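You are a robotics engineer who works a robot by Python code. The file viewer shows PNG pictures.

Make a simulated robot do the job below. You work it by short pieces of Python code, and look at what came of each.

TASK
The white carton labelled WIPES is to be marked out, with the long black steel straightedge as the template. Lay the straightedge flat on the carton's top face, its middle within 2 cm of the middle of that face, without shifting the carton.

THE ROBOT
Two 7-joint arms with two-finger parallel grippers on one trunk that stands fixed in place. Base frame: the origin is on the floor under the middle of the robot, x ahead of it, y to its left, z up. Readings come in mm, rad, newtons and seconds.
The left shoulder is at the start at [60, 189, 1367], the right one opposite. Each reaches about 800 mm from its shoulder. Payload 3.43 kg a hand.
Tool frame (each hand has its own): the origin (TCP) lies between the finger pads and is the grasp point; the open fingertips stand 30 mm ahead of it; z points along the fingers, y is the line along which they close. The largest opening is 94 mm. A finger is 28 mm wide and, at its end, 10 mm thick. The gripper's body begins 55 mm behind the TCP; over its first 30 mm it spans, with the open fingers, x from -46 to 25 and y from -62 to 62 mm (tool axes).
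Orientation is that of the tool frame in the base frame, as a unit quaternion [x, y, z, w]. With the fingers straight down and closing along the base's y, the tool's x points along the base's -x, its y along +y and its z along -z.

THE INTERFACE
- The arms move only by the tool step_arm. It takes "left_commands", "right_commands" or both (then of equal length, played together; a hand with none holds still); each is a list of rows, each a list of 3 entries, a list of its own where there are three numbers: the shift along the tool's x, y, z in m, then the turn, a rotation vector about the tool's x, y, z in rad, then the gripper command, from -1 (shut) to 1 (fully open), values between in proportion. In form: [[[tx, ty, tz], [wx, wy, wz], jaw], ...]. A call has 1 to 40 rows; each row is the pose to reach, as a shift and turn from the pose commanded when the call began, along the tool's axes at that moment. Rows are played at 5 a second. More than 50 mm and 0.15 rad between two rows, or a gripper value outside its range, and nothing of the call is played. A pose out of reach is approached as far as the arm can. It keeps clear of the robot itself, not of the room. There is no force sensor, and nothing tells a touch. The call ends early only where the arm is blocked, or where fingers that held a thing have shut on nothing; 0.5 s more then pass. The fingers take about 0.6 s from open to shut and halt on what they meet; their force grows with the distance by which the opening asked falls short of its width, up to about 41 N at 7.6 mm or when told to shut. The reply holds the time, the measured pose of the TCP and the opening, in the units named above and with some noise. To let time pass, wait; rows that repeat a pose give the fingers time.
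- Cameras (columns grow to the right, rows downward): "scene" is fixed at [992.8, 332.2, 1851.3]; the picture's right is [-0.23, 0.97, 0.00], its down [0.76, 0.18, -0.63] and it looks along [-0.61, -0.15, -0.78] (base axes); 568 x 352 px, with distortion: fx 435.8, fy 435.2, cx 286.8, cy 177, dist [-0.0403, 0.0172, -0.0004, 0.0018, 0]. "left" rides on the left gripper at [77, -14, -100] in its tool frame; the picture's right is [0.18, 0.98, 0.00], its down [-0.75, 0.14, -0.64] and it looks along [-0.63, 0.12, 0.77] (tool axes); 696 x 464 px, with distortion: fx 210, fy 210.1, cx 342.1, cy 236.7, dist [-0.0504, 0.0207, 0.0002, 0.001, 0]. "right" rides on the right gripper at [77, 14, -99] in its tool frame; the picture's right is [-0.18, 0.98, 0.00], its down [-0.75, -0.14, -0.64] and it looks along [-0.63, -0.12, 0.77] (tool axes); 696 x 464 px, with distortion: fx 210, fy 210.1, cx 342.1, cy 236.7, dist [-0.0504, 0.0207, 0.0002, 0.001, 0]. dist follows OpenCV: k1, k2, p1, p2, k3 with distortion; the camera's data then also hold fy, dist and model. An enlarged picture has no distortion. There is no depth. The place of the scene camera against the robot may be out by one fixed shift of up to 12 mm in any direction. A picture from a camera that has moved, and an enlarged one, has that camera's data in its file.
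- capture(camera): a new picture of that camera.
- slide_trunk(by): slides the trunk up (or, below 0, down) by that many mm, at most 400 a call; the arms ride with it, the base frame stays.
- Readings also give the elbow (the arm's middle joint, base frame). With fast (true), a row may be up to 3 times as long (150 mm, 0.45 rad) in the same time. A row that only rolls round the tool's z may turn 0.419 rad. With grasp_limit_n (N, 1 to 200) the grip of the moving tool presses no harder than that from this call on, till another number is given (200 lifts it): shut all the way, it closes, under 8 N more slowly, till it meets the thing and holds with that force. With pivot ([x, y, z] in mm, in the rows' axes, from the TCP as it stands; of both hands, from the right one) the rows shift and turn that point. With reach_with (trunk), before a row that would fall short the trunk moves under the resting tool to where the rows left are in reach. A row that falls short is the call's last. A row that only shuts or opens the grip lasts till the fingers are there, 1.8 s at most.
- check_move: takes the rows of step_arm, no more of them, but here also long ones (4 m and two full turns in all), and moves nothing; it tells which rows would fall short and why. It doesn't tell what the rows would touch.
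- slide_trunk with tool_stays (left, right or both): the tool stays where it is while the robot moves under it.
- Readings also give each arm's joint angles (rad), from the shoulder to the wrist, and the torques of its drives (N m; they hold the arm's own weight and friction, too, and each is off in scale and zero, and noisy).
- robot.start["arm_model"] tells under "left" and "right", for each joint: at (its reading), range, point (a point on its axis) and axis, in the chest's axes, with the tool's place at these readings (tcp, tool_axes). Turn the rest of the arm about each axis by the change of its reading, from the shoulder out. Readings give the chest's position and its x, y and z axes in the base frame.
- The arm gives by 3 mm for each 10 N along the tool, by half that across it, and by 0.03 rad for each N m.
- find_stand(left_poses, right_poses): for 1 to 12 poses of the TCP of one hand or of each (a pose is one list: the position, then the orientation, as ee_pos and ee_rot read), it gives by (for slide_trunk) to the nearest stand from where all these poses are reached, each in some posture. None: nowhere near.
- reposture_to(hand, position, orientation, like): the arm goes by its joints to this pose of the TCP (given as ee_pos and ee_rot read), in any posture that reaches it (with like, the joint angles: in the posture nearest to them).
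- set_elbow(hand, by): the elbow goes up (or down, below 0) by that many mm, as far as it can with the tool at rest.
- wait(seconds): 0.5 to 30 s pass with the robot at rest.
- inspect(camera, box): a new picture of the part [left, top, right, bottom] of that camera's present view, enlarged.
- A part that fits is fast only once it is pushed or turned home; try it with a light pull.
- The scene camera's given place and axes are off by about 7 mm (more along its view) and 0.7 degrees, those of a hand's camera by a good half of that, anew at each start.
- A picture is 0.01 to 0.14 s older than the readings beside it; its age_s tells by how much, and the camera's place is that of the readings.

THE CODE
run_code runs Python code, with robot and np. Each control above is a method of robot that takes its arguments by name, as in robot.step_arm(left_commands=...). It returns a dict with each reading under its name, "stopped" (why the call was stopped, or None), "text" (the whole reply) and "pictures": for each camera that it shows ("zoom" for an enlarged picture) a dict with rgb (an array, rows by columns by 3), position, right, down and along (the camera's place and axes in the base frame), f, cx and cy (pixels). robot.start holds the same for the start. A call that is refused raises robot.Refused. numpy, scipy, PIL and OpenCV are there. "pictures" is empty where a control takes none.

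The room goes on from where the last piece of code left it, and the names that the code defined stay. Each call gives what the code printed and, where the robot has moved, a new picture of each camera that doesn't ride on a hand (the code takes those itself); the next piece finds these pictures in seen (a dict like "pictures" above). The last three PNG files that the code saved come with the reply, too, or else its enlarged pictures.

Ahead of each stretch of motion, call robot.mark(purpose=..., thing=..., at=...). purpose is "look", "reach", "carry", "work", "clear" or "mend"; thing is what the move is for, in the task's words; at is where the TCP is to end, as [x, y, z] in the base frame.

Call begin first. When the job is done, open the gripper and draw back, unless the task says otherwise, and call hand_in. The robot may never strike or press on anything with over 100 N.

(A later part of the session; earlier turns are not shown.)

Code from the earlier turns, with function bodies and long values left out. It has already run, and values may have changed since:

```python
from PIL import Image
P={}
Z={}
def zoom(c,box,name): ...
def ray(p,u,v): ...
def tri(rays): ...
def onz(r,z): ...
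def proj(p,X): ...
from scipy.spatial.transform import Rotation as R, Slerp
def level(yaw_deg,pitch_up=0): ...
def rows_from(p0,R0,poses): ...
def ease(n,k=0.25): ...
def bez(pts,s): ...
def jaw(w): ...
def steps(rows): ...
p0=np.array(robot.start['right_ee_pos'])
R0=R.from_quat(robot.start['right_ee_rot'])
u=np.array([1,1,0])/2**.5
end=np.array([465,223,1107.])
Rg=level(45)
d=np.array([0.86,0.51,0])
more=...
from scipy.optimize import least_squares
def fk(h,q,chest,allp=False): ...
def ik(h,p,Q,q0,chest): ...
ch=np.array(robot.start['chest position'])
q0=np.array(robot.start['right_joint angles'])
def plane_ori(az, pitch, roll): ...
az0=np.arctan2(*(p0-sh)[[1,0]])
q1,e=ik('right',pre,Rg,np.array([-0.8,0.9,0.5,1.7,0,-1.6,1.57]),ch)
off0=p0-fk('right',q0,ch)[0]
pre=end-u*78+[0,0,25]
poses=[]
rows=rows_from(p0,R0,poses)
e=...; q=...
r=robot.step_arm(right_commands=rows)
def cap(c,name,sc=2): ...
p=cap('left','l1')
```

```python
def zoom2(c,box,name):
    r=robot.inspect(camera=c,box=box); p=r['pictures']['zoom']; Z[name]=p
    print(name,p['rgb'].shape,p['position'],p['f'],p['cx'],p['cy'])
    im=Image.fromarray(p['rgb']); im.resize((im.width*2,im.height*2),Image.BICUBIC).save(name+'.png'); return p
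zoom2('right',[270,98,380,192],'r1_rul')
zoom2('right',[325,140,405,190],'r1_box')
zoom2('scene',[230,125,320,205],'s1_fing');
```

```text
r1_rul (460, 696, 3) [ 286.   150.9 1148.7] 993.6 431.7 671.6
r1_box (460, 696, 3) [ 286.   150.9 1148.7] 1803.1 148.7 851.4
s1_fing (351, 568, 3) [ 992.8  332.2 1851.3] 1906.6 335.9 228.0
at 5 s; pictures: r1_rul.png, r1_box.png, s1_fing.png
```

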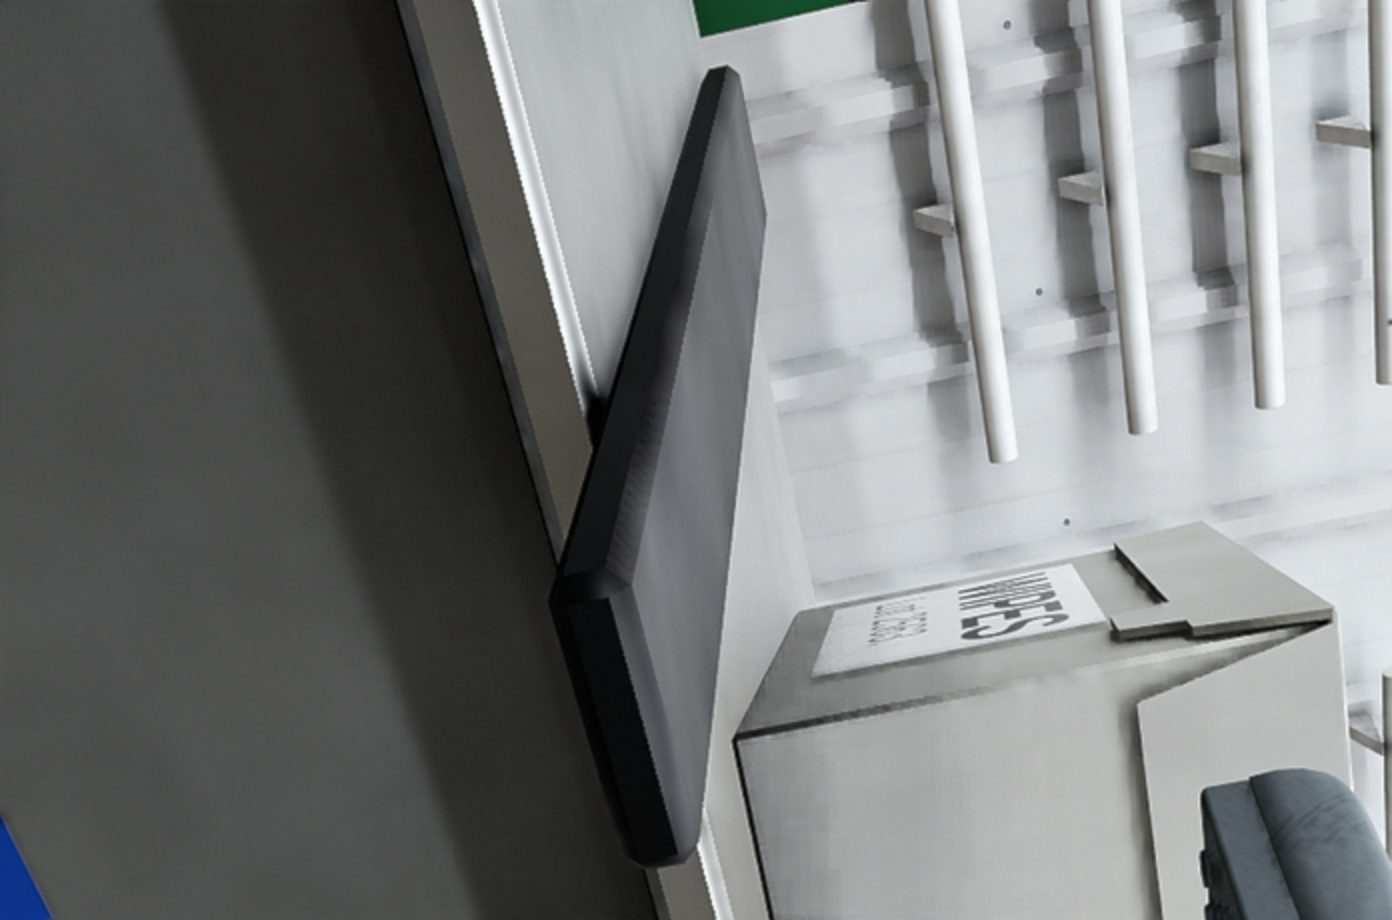

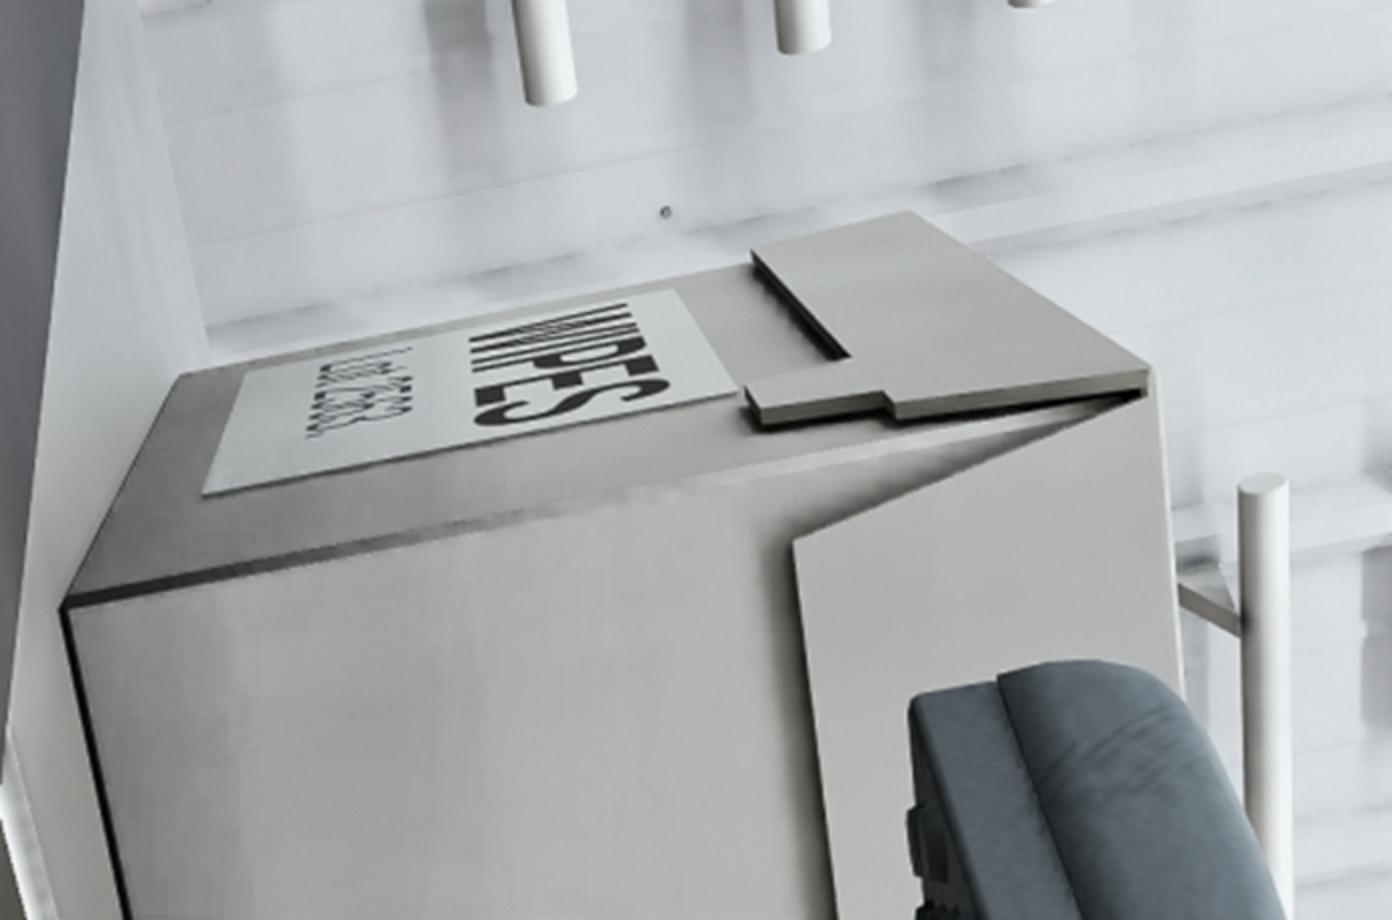

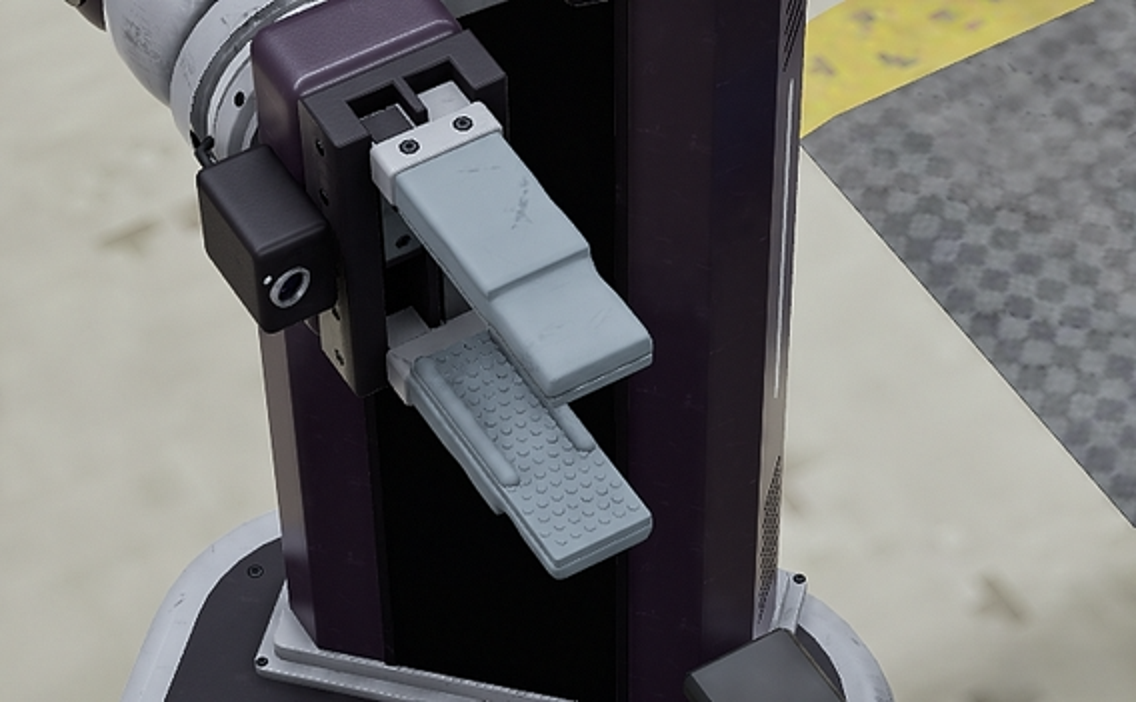

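```python
zoom2('right',[270,165,410,255],'r1_fing')
zoom2('right',[100,85,270,215],'r1_sign')
zoom2('scene',[325,40,415,100],'s1_lf');
```

```text
r1_fing (460, 696, 3) [ 286.   150.9 1148.7] 1032.3 358.8 362.9
r1_sign (460, 696, 3) [ 286.   150.9 1148.7] 715.5 898.3 534.2
s1_lf (351, 568, 3) [ 992.8  332.2 1851.3] 2517.0 -198.4 796.5
at 5 s; pictures: r1_fing.png, r1_sign.png, s1_lf.png
```

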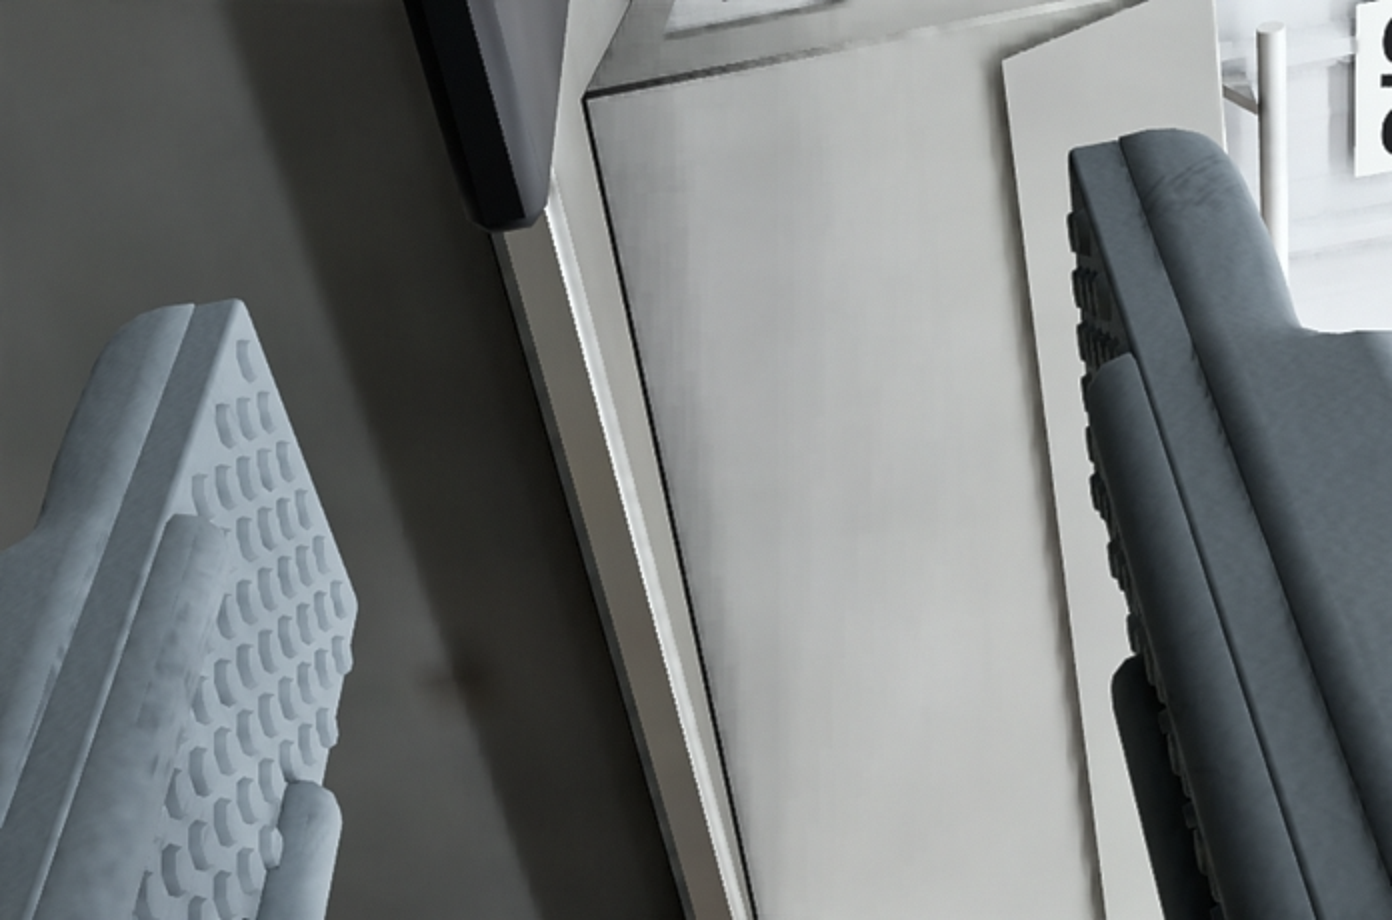

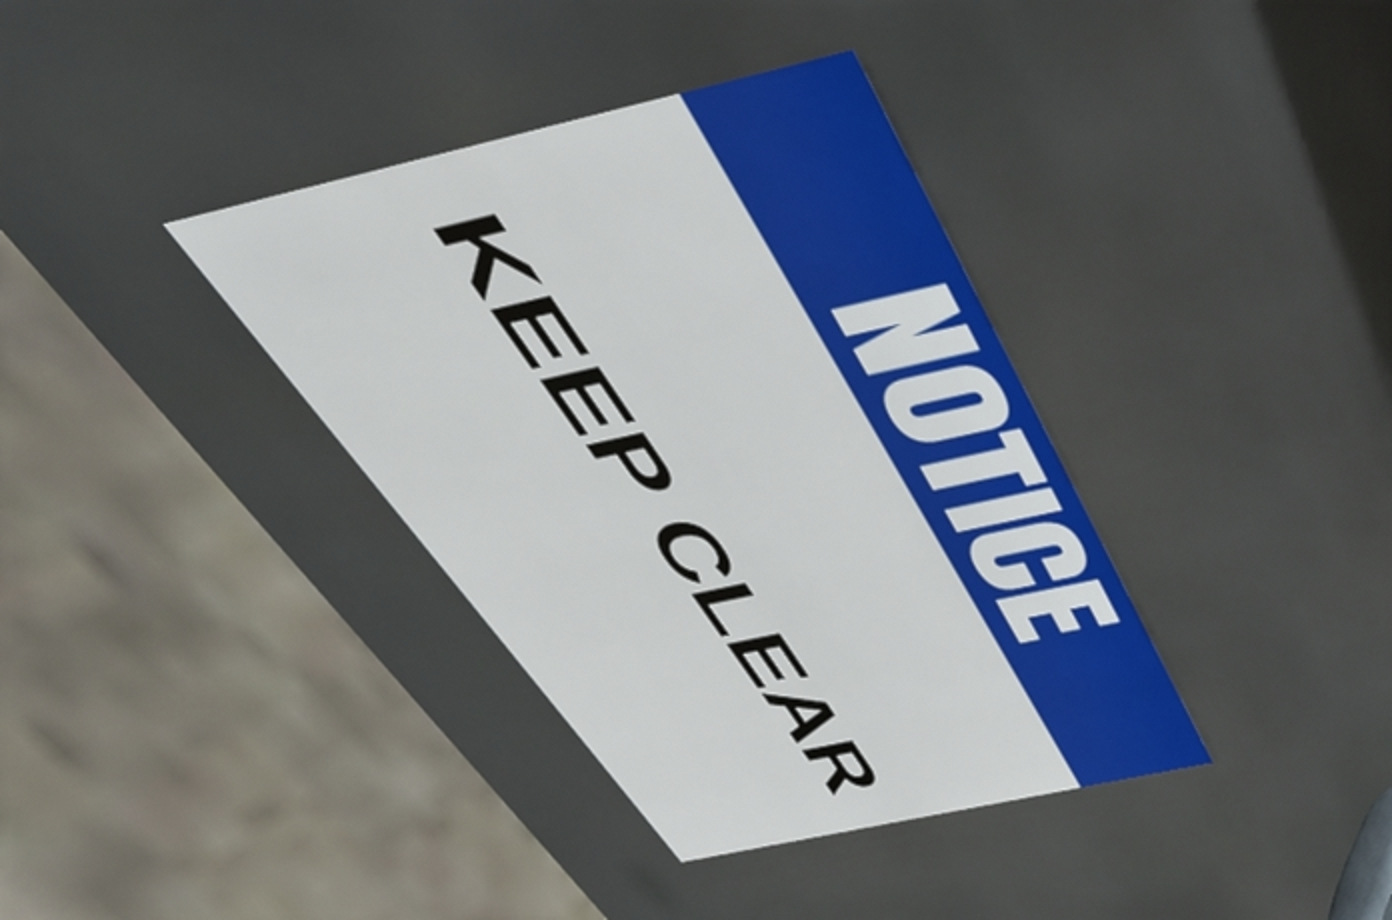

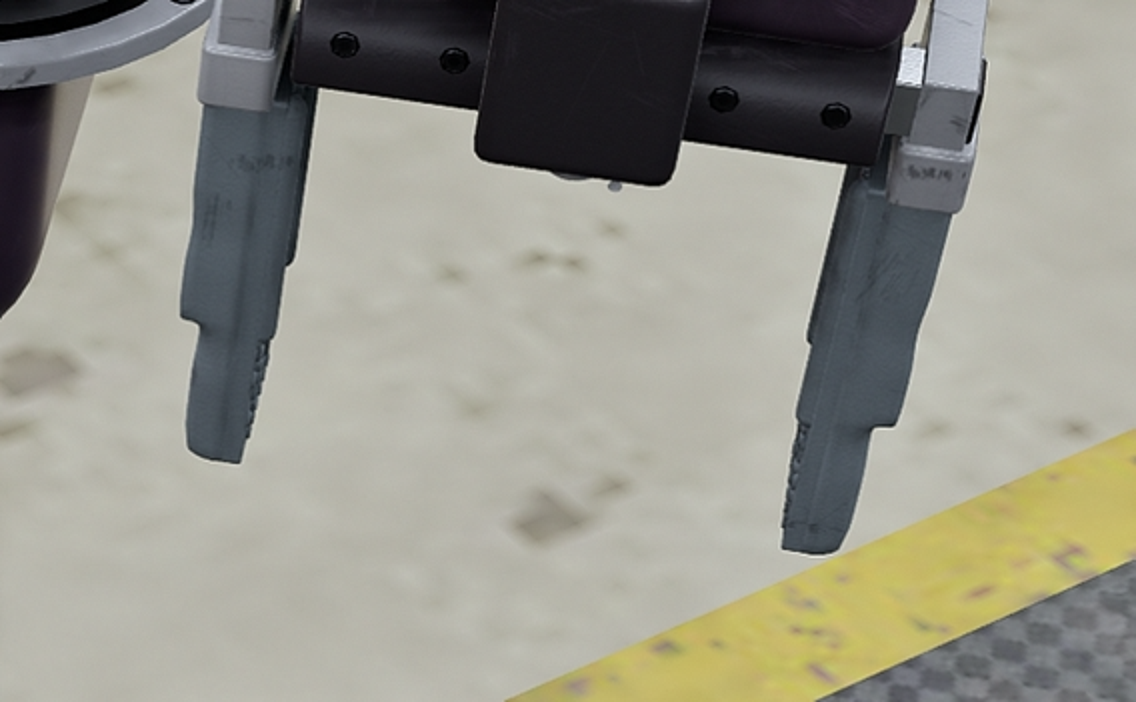

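```python
pr1=np.array(r['right_ee_pos']); Rr1=R.from_quat(r['right_ee_rot'])
pl=np.array(r['left_ee_pos']); Rl=R.from_quat(r['left_ee_rot'])
def corr(p,e):
    M=np.c_[p['right'],p['down'],p['along']]; M2=M@R.from_rotvec(e[3:]).as_matrix()
    q=dict(p); q['position']=p['position']+M@e[:3]; q['right'],q['down'],q['along']=M2.T; return q
def model(x):
    cx,cy,z,a,L,W=x[18:24]; d=np.array([np.cos(a),np.sin(a),0]); n=np.array([-d[1],d[0],0]); c=np.array([cx,cy,z])
    M={'nL':c-d*L/2+n*W/2,'nR':c-d*L/2-n*W/2,'fL':c+d*L/2+n*W/2,'fR':c+d*L/2-n*W/2}
    cx,cy,z,a,L,W=x[24:30]; d=np.array([np.cos(a),np.sin(a),0]); n=np.array([-d[1],d[0],0]); c=np.array([cx,cy,z])
    M.update({'bnL':c-d*L/2+n*W/2,'bnR':c-d*L/2-n*W/2,'bfL':c+d*L/2+n*W/2,'bfR':c+d*L/2-n*W/2})
    cx,cy,z,a,L,W=x[30:36]; n=np.array([-np.sin(a),np.cos(a),0]); c=np.array([cx,cy,z]); k=np.array([0,0,1])
    M.update({'sTL':c+k*L/2+n*W/2,'sTR':c+k*L/2-n*W/2,'sBL':c-k*L/2+n*W/2,'sBR':c-k*L/2-n*W/2})
    hw,gy,tz=x[36:39]
    for nm,sx,sy in [('lo+',1,-1),('lo-',-1,-1),('up+',1,1),('up-',-1,1)]:
        M[nm]=pr1+Rr1.apply([sx*hw,sy*(28.05+gy),tz])
    M['L-']=pl+Rl.apply([-hw,-47-gy,tz]); M['L+']=pl+Rl.apply([-hw,47+gy,tz])
    return M
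CI={'s':0,'r':6,'l':12}
obs=[('s',Z['s_near'],'nL',424/2,168/2,1.5),('s',Z['s_near'],'nR',274/2,239/2,1.5),('s',Z['s_far'],'fL',864/2,400/2,1.5),('s',Z['s_far'],'fR',704/2,506/2,1.5),
('s',Z['s_box'],'bnR',187/2,210/2,1),('s',Z['s_box'],'bnL',712/2,71/2,1),('s',Z['s_box'],'bfL',868/2,457/2,1),('s',Z['s_box'],'bfR',277/2,638/2,1),
('s',Z['s1_fing'],'lo-',557/2,569/2,1.5),('s',Z['s1_fing'],'lo+',654/2,518/2,1.5),('s',Z['s1_fing'],'up-',556/2,409/2,1.5),('s',Z['s1_fing'],'up+',655/2,362/2,1.5),
('s',Z['s1_lf'],'L-',241/2,465/2,4),('s',Z['s1_lf'],'L+',781/2,550/2,4),
('r',Z['r1_fing'],'lo+',241/2,295/2,3),('r',Z['r1_fing'],'lo-',359/2,606/2,3),('r',Z['r1_fing'],'up+',1069/2,144/2,3),
('r',Z['r1_rul'],'nL',631/2,590/2,2),('r',Z['r1_rul'],'nR',698/2,838/2,3),('r',Z['r1_rul'],'fL',740/2,76/2,2),('r',Z['r1_rul'],'fR',767/2,212/2,2),
('r',Z['r1_box'],'bnL',1155/2,368/2,3),('r',Z['r1_box'],'bfL',910/2,209/2,3),
('r',Z['r1_sign'],'sTL',853/2,50/2,1),('r',Z['r1_sign'],'sTR',1213/2,763/2,1),('r',Z['r1_sign'],'sBL',163/2,224/2,1),('r',Z['r1_sign'],'sBR',682/2,862/2,1),
('r',Z['r_rul'],'nL',193,99,3),('r',Z['r_rul'],'fL',526,370,3),('r',Z['r_rul'],'fR',477,395,3),('r',P['right'],'sBL',939/2,317/2,1.5),('r',P['right'],'sTL',987/2,354/2,1.5),
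('l',Z['l_rul'],'nL',229,149,2),('l',Z['l_rul'],'nR',167,191,2),('l',Z['l_rul'],'sTR',338,155,2),('l',P['left'],'sBL',664/2,396/2,1.5),('l',P['left'],'sTL',662/2,449/2,1.5)]
def res(x,show=False):
    M=model(x); o=[]
    for c,p,nm,a,b,s in obs:
        e=(proj(corr(p,x[CI[c]:CI[c]+6]),M[nm])-[a,b]); o+=list(e/s)
        if show: print(c,nm,e)
    o+=list(x[0:3]/7)+list(x[3:6]/0.009)+list(x[6:9]/3)+list(x[9:12]/0.006)+list(x[12:15]/3)+list(x[15:18]/0.006)+[(x[36]-14)/1,(x[37]-0.5)/1,(x[38]-30)/1]
    return np.array(o)
x0=np.r_[np.zeros(18),570,328,1110,0.785,298,27,684,219,1192,0.53,160,200,510,300,940,0.785,120,140,14,0,30]
s=least_squares(res,x0,x_scale='jac'); X=s.x; res(X,True)
sd=np.sqrt(np.diag(np.linalg.inv(s.jac.T@s.jac)))
np.set_printoptions(precision=3,suppress=True)
for i in range(0,39,6): print(X[i:i+6],'+-',sd[i:i+6])
M=model(X); print(M)
```

```text
s nL [-1.21 -0.62]
s nR [0.56 0.21]
s fL [0.1  0.22]
s fR [ 0.06 -0.07]
s bnR [ 0.38 -0.15]
s bnL [-0.28  0.13]
s bfL [ 0.44 -0.39]
s bfR [-0.28  0.29]
s lo- [ 0.76 -2.53]
s lo+ [ 0.63 -0.02]
s up- [-1.13  1.23]
s up+ [0.19 1.38]
s L- [-1.66  0.93]
s L+ [1.86 1.15]
r lo+ [-0.7  -0.82]
r lo- [-1.05 -0.66]
r up+ [0.8  0.39]
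r nL [-0.45 -0.79]
r nR [-0.75  1.66]
r fL [-0.05 -0.54]
r fR [-0.06  0.79]
r bnL [-0.4  -0.18]
r bfL [0.51 1.06]
r sTL [0.19 0.34]
r sTR [0.06 0.37]
r sBL [-0.06 -0.34]
r sBR [-0.03 -0.21]
r nL [4.18 1.79]
r fL [ 0.5  -2.29]
r fR [-1.6  -0.91]
r sBL [-0.06  0.1 ]
r sTL [1.11 0.75]
l nL [-0.56  3.06]
l nR [-0.01 -2.18]
l sTR [ 0.68 -0.33]
l sBL [ 0.45 -1.05]
l sTL [-0.29 -2.54]
[ 4.64   0.948  2.414  0.003  0.002 -0.006] +- [3.409 4.556 3.167 0.005 0.004 0.003]
[-1.127  0.229 -3.8   -0.006  0.007  0.006] +- [0.364 0.674 1.212 0.002 0.001 0.002]
[-0.489 -0.437 -0.811  0.006  0.002 -0.   ] +- [2.025 1.897 2.713 0.004 0.004 0.006]
[ 569.274  334.406 1117.082    0.788  295.471   25.691] +- [0.834 0.691 0.399 0.003 1.129 0.336]
[ 683.441  226.496 1198.798    0.544  159.507  198.965] +- [1.366 1.081 0.677 0.004 0.997 1.068]
[509.206 297.559 947.656   0.789 120.909 121.211] +- [1.777 1.292 1.933 0.005 1.257 1.201]
[13.944  1.169 29.326] +- [0.238 0.305 0.721]
{'nL': array([ 455.948,  238.76 , 1117.082]), 'nR': array([ 474.157,  220.636, 1117.082]), 'fL': array([ 664.391,  448.175, 1117.082]), 'fR': array([ 682.599,  430.052, 1117.082]), 'bnL': array([ 563.731,  270.393, 1198.798]), 'bnR': array([ 666.632,  100.104, 1198.798]), 'bfL': array([ 700.249,  352.888, 1198.798]), 'bfR': array([ 803.151,  182.599, 1198.798]), 'sTL': array([ 466.196,  340.257, 1008.111]), 'sTR': array([ 552.216,  254.86 , 1008.111]), 'sBL': array([466.196, 340.257, 887.201]), 'sBR': array([552.216, 254.86 , 887.201]), 'lo+': array([ 419.748,  198.356, 1103.471]), 'lo-': array([ 439.467,  178.636, 1103.477]), 'up+': array([ 419.608,  198.235, 1161.908]), 'up-': array([ 439.327,  178.515, 1161.914]), 'L-': array([ 266.085,  280.073, 1284.443]), 'L+': array([ 266.085,  376.41 , 1284.25 ])}
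at 5 s; pictures: none, as the robot has not moved
```

```python
es,er=X[0:6].copy(),X[6:12].copy()
a=X[21]; u=np.array([np.cos(a),np.sin(a),0]); rc=np.array([X[18],X[19],X[20]-4]); end=rc-150*u
E=[onz(ray(corr(Z['s_near'],es),uu/2,vv/2),1109) for uu,vv in [(670,464),(1136,220)]]
over=min((e-end)@u for e in E); print('overhang',over, end)
assert over>56
G=end+u*(over-12-30)+[0,0,0.4]; Rg=level(np.degrees(a)); print(G)
def now(r): return np.array(r['right_ee_pos']),R.from_quat(r['right_ee_rot'])
pn,Rn=now(r)
sl=Slerp([0,1],R.concatenate([Rn,Rg]))
poses=[(bez([pn,G-u*62,G-u*45,G],s),sl(min(s,1)),jaw(56+(30-56)*s**2)) for s in ease(9,0.35)]
rows=rows_from(pn,Rn,poses); print(steps(rows))
robot.mark(purpose='reach',thing='long black steel straightedge',at=G.tolist())
r=robot.step_arm(right_commands=rows); print(r['stopped'],r['right_ee_pos'],r['right_ee_rot'],r['right_grip_width'],r['right_joint torques'])
pn,Rn=now(r); print('err',pn-G,(Rg.inv()*Rn).as_rotvec())
zoom2('right',[260,120,410,260],'r2');
zoom2('scene',[255,165,345,235],'s2');
```

```text
overhang 61.381068246604755 [ 463.455  228.093 1113.082]
[ 477.127  241.829 1113.482]
(np.float64(16.5), np.float64(0.001))
None [476.9, 239.6, 1114.3] [0.272, 0.654, 0.652, 0.27] 30.8 [-0.03, -11.28, -8.22, -3.73, 0.05, -1.01, -0.05]
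err [-0.227 -2.229  0.818] [ 0.004 -0.004  0.002]
r2 (460, 696, 3) [ 353.5  224.4 1131.4] 676.9 371.8 383.9
s2 (351, 568, 3) [ 992.8  332.2 1851.3] 2177.5 218.1 60.1
at 8 s; pictures: scene, r2.png, s2.png
```

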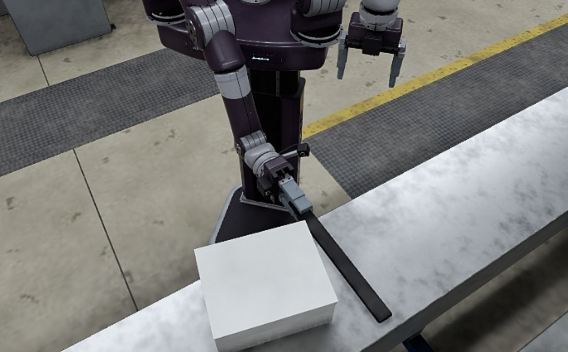

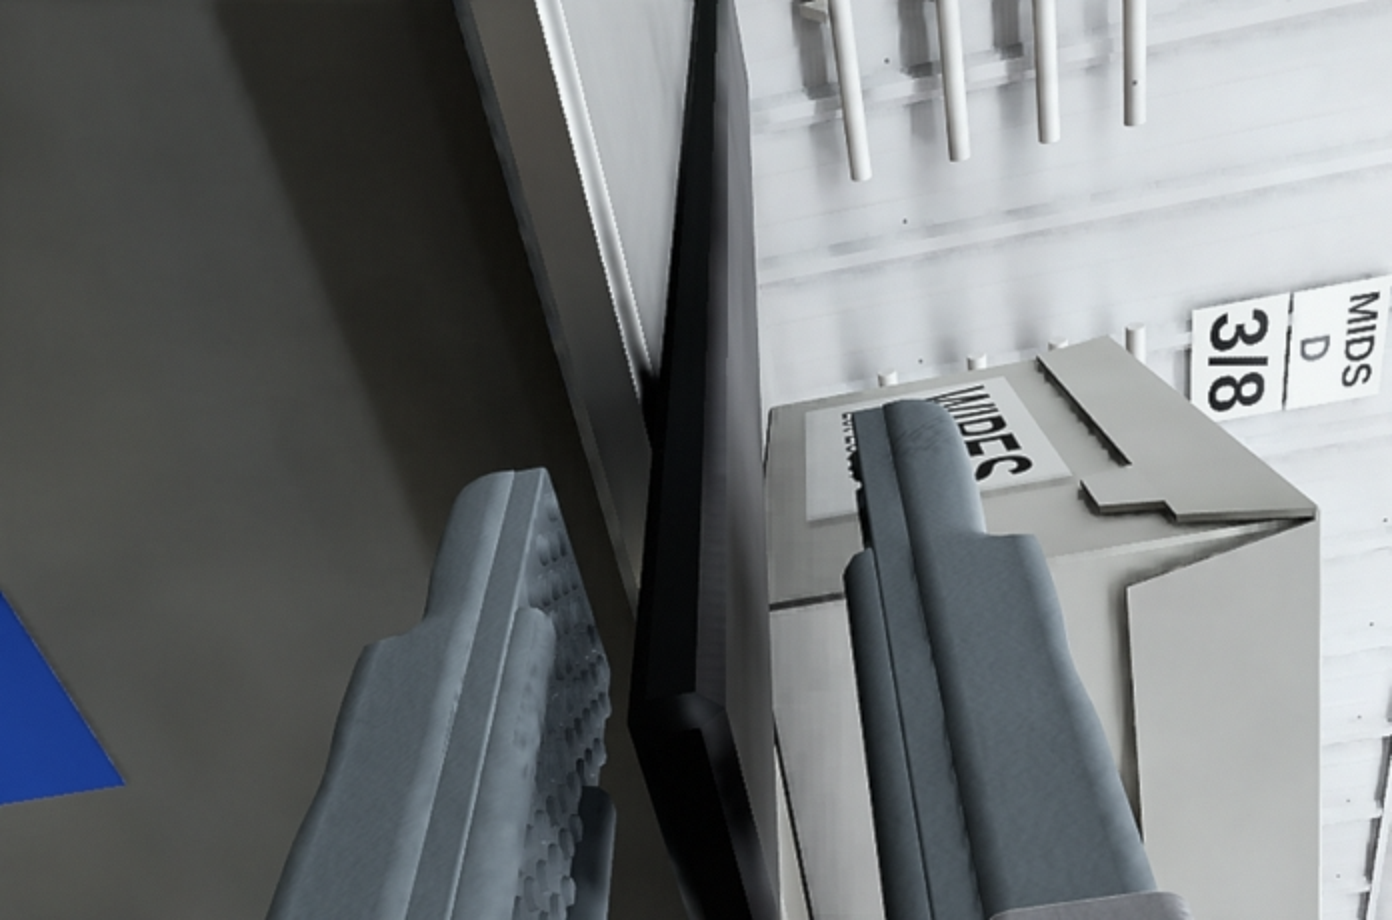

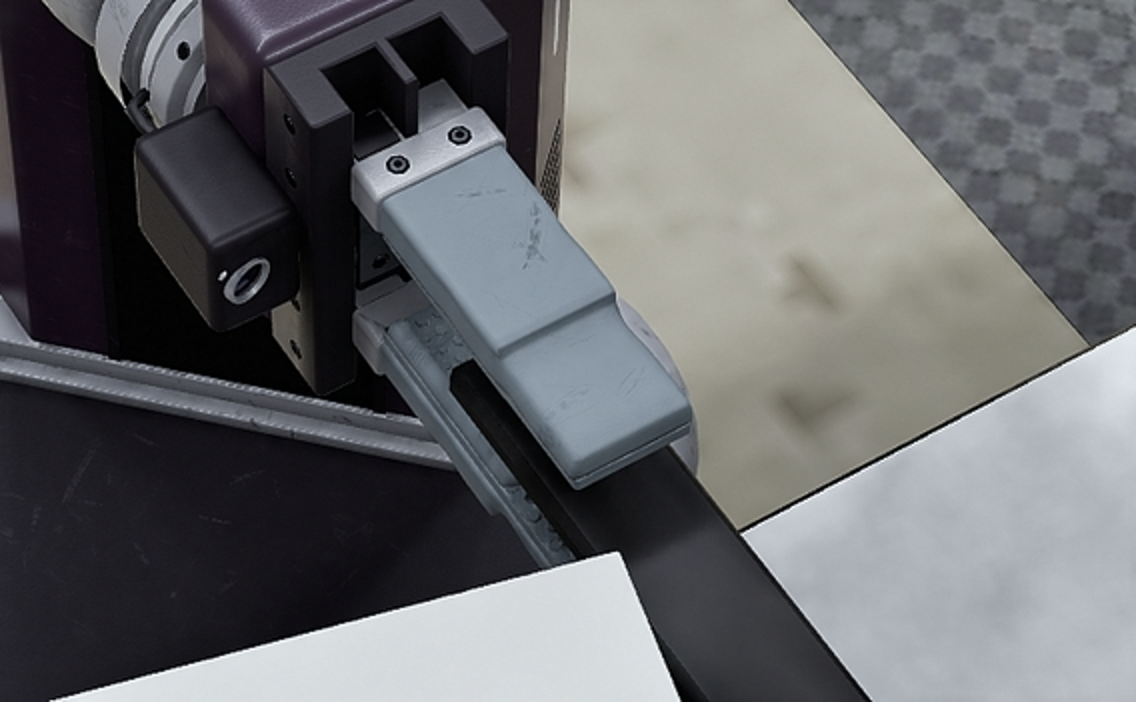

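```python
c2=corr(Z['r2'],er)
print('check',[(k,proj(c2,M[k])*2) for k in ['nL','bnL','bfL','sTR']])
r=robot.step_arm(right_commands=[[[0,0,0],[0,0,0],-1]]); print(r['stopped'],r['right_ee_pos'],r['right_ee_rot'],r['right_grip_width'],r['right_joint torques'])
assert 3<r['right_grip_width']<12
pn,Rn=now(r); mid_t=Rn.inv().apply(rc-pn); print('middle in tool',mid_t)
bc=X[24:27].copy(); ba=X[27]; d=np.array([np.cos(ba),np.sin(ba),0])
Rp=level(np.degrees(ba)); T=bc+[0,0,4]-Rp.apply([mid_t[0],0,mid_t[2]]); H=T+[0,0,24]; print('T',T)
ctrl=[pn,pn+[0,0,110],pn+[0,0,135],pn+[0,0,150],H+[0,0,30],H]
ss=np.linspace(0,1,400); pts=np.array([bez(ctrl,s) for s in ss]); L=np.r_[0,np.cumsum(np.linalg.norm(np.diff(pts,axis=0),axis=1))]
poses=[]
for e in ease(17,0.3):
    p=bez(ctrl,np.interp(e*L[-1],L,ss)); h=np.linalg.norm((p-pn)[:2])/np.linalg.norm((H-pn)[:2])
    poses.append((p,level(np.degrees(a+(ba-a)*h),0.022*min(1,(p[2]-pn[2])/15)),-1)); print(p,round(h,2))
rows=rows_from(pn,Rn,poses); print(steps(rows))
t=robot.check_move(right_commands=rows)['text']; print(t)
assert t.startswith('every row')
for p,Q,g in poses:   # clearance of the straightedge from the carton
    for l in np.linspace(-18,283,40):
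        w=p+Q.apply([-15,0,l]); w[2]=p[2]-12; v=w-bc
        assert not(abs(v@d)<90 and abs(v@[-d[1],d[0],0])<110 and w[2]<bc[2]+8),(p,l)
robot.mark(purpose='carry',thing='long black steel straightedge',at=T.tolist())
r=robot.step_arm(right_commands=rows); print(r['stopped'],r['right_ee_pos'],r['right_ee_rot'],r['right_grip_width'],r['right_joint torques'])
pn,Rn=now(r); print('err',pn-H,(Rp.inv()*Rn).as_rotvec())
zoom2('right',[270,80,410,260],'r3');
zoom2('scene',[165,170,385,352],'s3');
```

```text
check [('nL', array([719.343, 707.048])), ('bnL', array([1314.293,  507.767])), ('bfL', array([1106.216,  337.774])), ('sTR', array([126.758, 780.72 ]))]
None [478.0, 240.6, 1115.3] [0.272, 0.654, 0.652, 0.27] 12.1 [0.43, -11.73, -8.7, -4.46, 0.04, -1.22, -0.01]
Traceback (most recent call last):
  File "code16", line 5, in <module>
    assert 3<r['right_grip_width']<12
           ^^^^^^^^^^^^^^^^^^^^^^^^^^
AssertionError
at 8 s; pictures: scene
```

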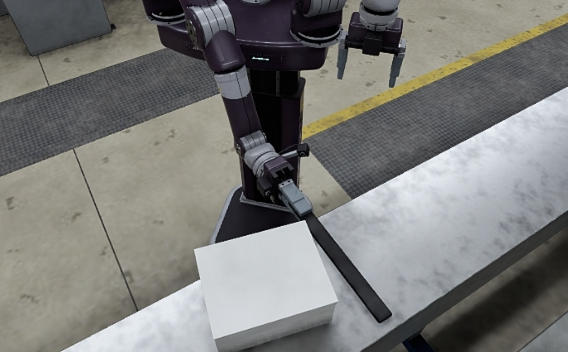

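```python
zoom2('right',[290,150,400,250],'r2b');
zoom2('scene',[255,165,345,235],'s2b');
rr=robot.capture(camera='right'); print(rr['text'])
```

```text
r2b (460, 696, 3) [ 353.6  224.1 1130.9] 955.5 334.7 398.9
s2b (351, 568, 3) [ 992.8  332.2 1851.3] 2177.5 218.1 60.1
taken
at 8 s; pictures: r2b.png, s2b.png
```

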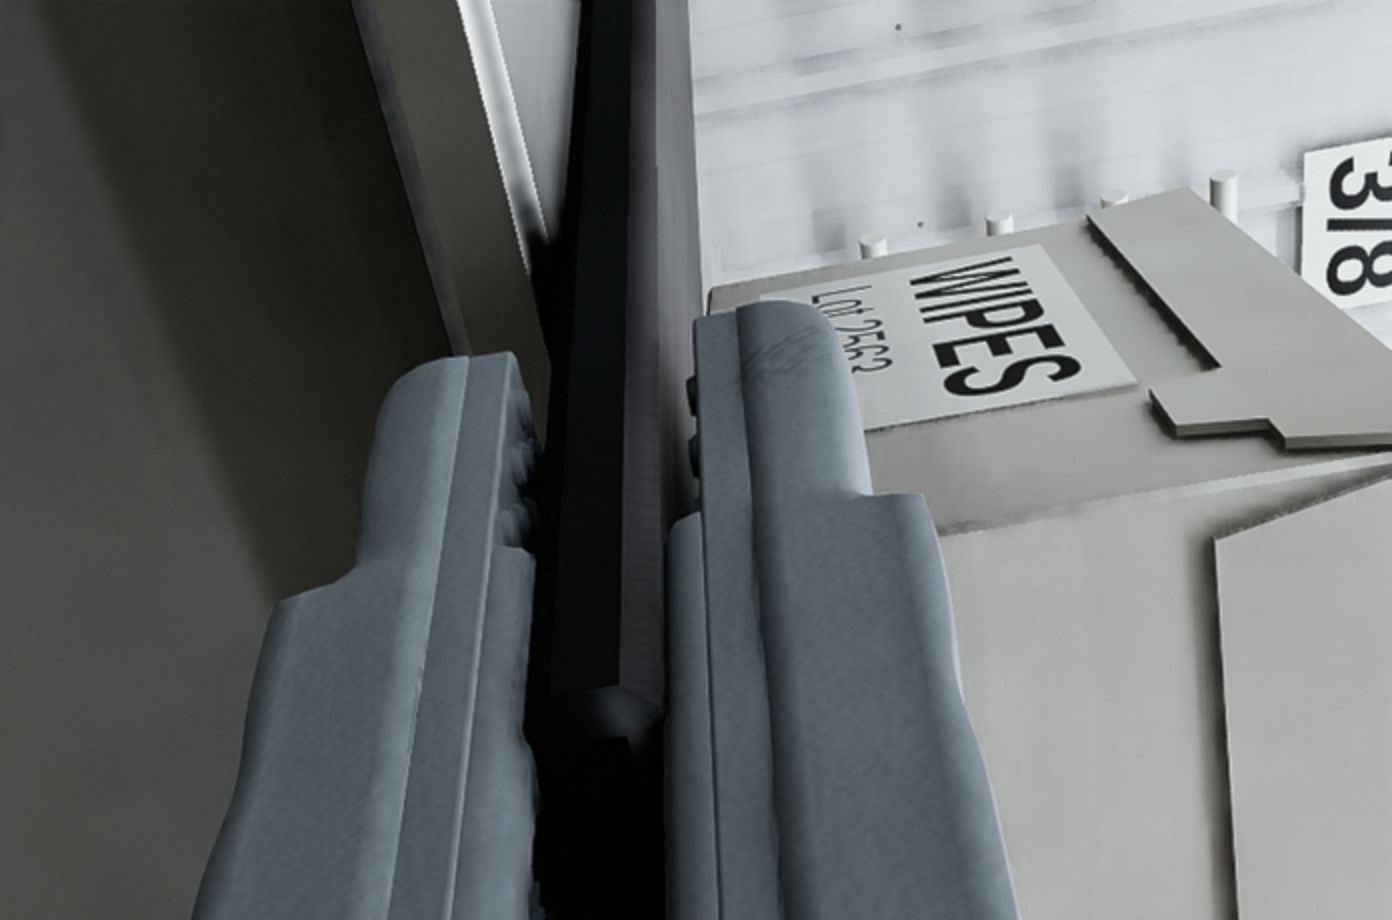

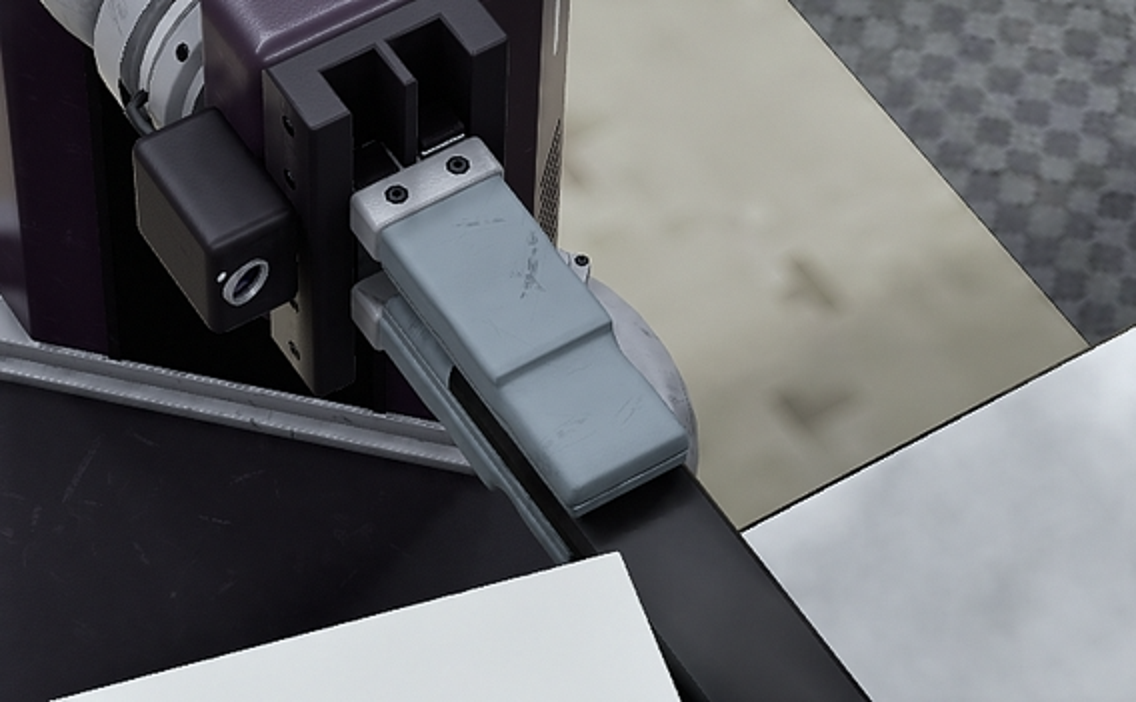

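```python
pn,Rn=now(r); pn=(pn+np.array([476.9,239.6,1114.3]))/2
mid_t=Rn.inv().apply(rc-pn); print('middle in tool',mid_t)
bc=X[24:27].copy(); ba=X[27]; d=np.array([np.cos(ba),np.sin(ba),0])
Rp=level(np.degrees(ba)); T=bc+[0,0,4]-Rp.apply([mid_t[0],0,mid_t[2]]); print('T',T)
U=pn+u*6+[0,0,124]
poses=[(bez([pn,pn+[0,0,62],U],e),level(np.degrees(a),0.025*min(1,e*8)),-1) for e in ease(10,0.4)]
rows=rows_from(pn,Rn,poses); print(steps(rows))
t=robot.check_move(right_commands=rows)['text']; print(t); assert t.startswith('every row')
robot.mark(purpose='carry',thing='long black steel straightedge',at=T.tolist())
r=robot.step_arm(right_commands=rows); print(r['stopped'],r['right_ee_pos'],r['right_ee_rot'],r['right_grip_width'],r['right_joint torques'])
pn,Rn=now(r); print('err',pn-U,(Rg.inv()*Rn).as_rotvec())
zoom2('right',[280,75,400,245],'r3');
zoom2('scene',[180,150,420,352],'s3');
cap('right','r3full');
```

```text
middle in tool [  1.931  -1.235 131.616]
T [ 571.792  156.773 1202.798]
(np.float64(20.7), np.float64(0.013))
every row is in reach
None [480.5, 247.2, 1238.0] [0.267, 0.648, 0.659, 0.274] 12.2 [-0.14, -10.72, -11.92, -6.17, 0.03, -1.8, -0.02]
err [-1.183  2.847 -0.8  ] [-0.018 -0.002 -0.003]
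r3 (460, 696, 3) [ 356.9  228.7 1253. ] 553.4 354.0 437.7
s3 (351, 568, 3) [ 992.8  332.2 1851.3] 749.7 261.5 46.6
at 10 s; pictures: scene, r3.png, s3.png, r3full.png
```

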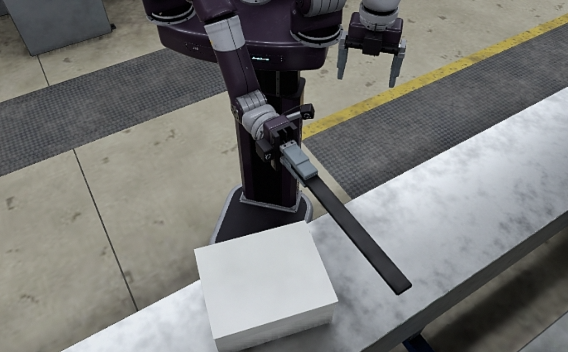

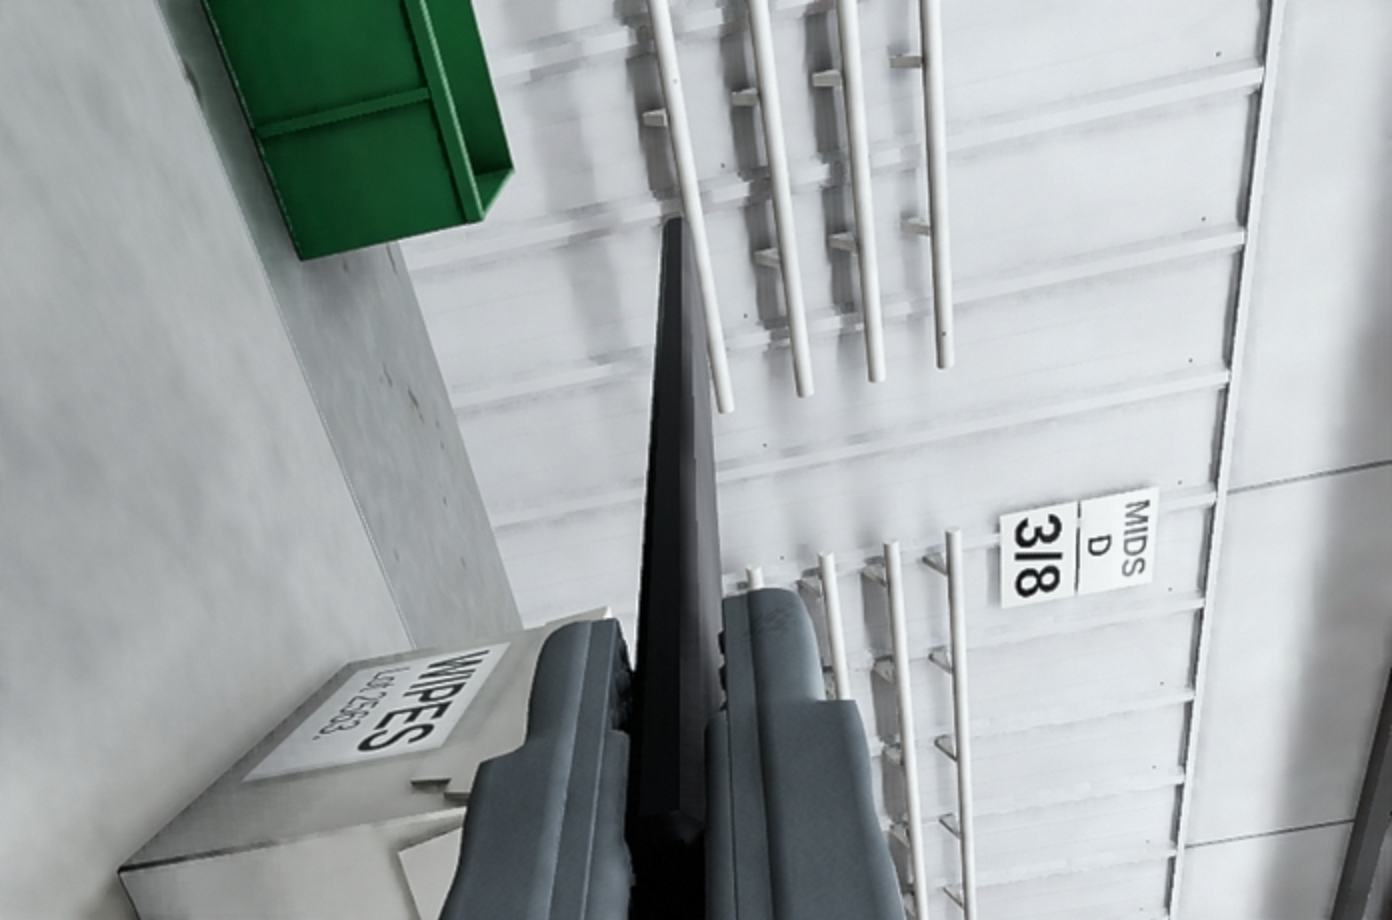

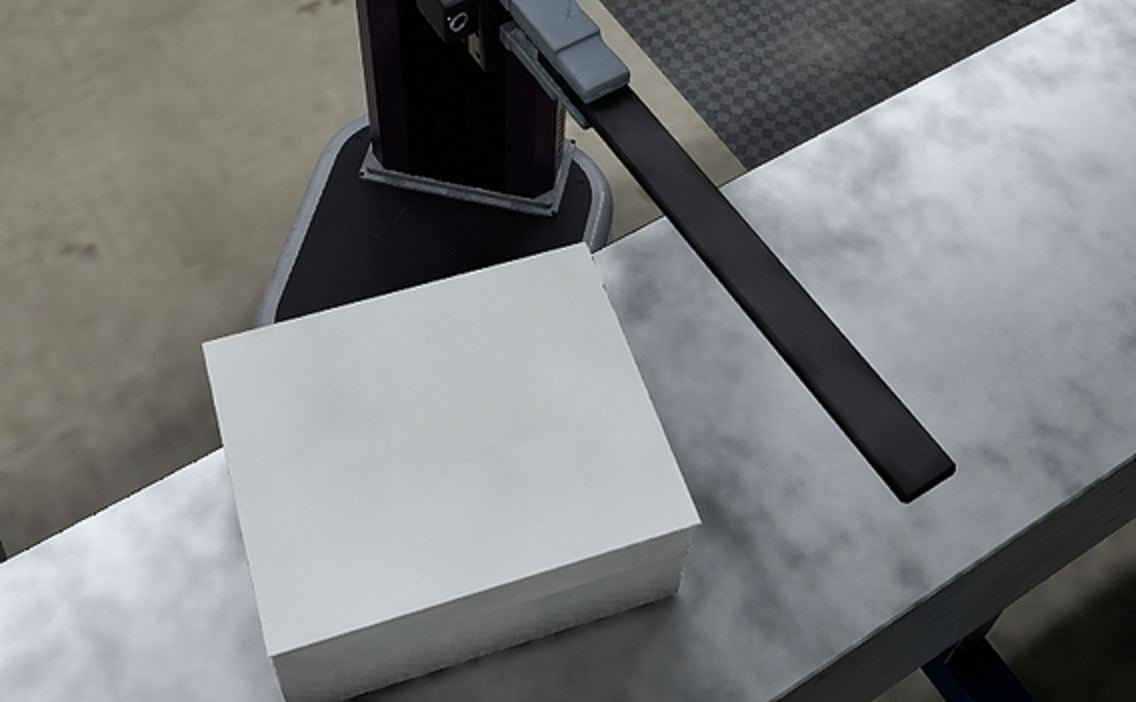

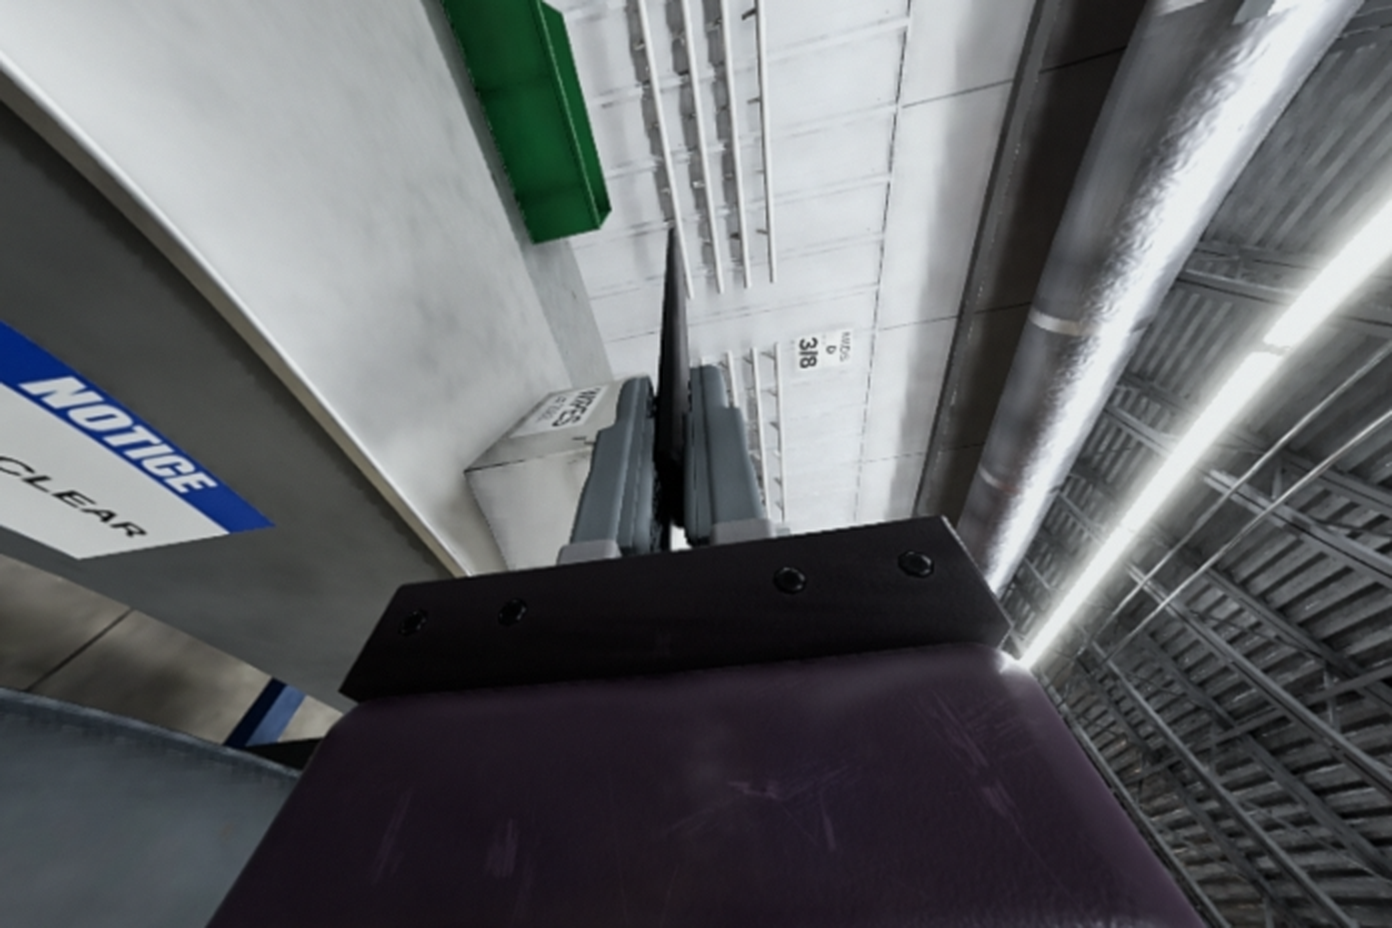

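```python
zoom2('right',[315,105,365,160],'r3e');
zoom2('scene',[360,255,440,305],'s3e');
c3=corr(Z['r3'],er); s3=corr(Z['s3'],es)
fL,e1=tri([ray(s3,953/2,466/2),ray(c3,686/2,221/2)]); print(fL,e1,Rn.inv().apply(fL-pn))
print('carton far-left corner predicted',proj(c3,M['bfL'])*2)
for k,v in [('nL',[14.8,4,-16.2]),('fL',[14.8,4,279.3]),('fR',[-10.9,4,279.3])]:
    w=pn+Rn.apply(v); print(k,w,proj(c3,w)*2,proj(corr(Z['r3e'],er),w)*2,proj(corr(Z['s3e'],es),w)*2)
```

```text
r3e (460, 696, 3) [ 356.9  228.7 1253. ] 1696.3 365.9 1083.1
s3e (351, 568, 3) [ 992.8  332.2 1851.3] 3006.4 -500.5 -539.8
[ 669.462  453.703 1244.876] [0.075 0.075] [ 12.252   1.838 279.722]
carton far-left corner predicted [604.675 602.48 ]
nL [ 458.522  246.159 1241.658] [690.498 790.505] [ 678.151 1905.978] [ -749.156 -1330.502]
fL [ 667.329  455.183 1247.022] [691.314 210.62 ] [680.653 128.494] [743.881 391.658]
fR [ 685.51   437.019 1247.105] [707.149 302.847] [729.191 411.193] [561.328 507.969]
at 10 s; pictures: r3e.png, s3e.png
```

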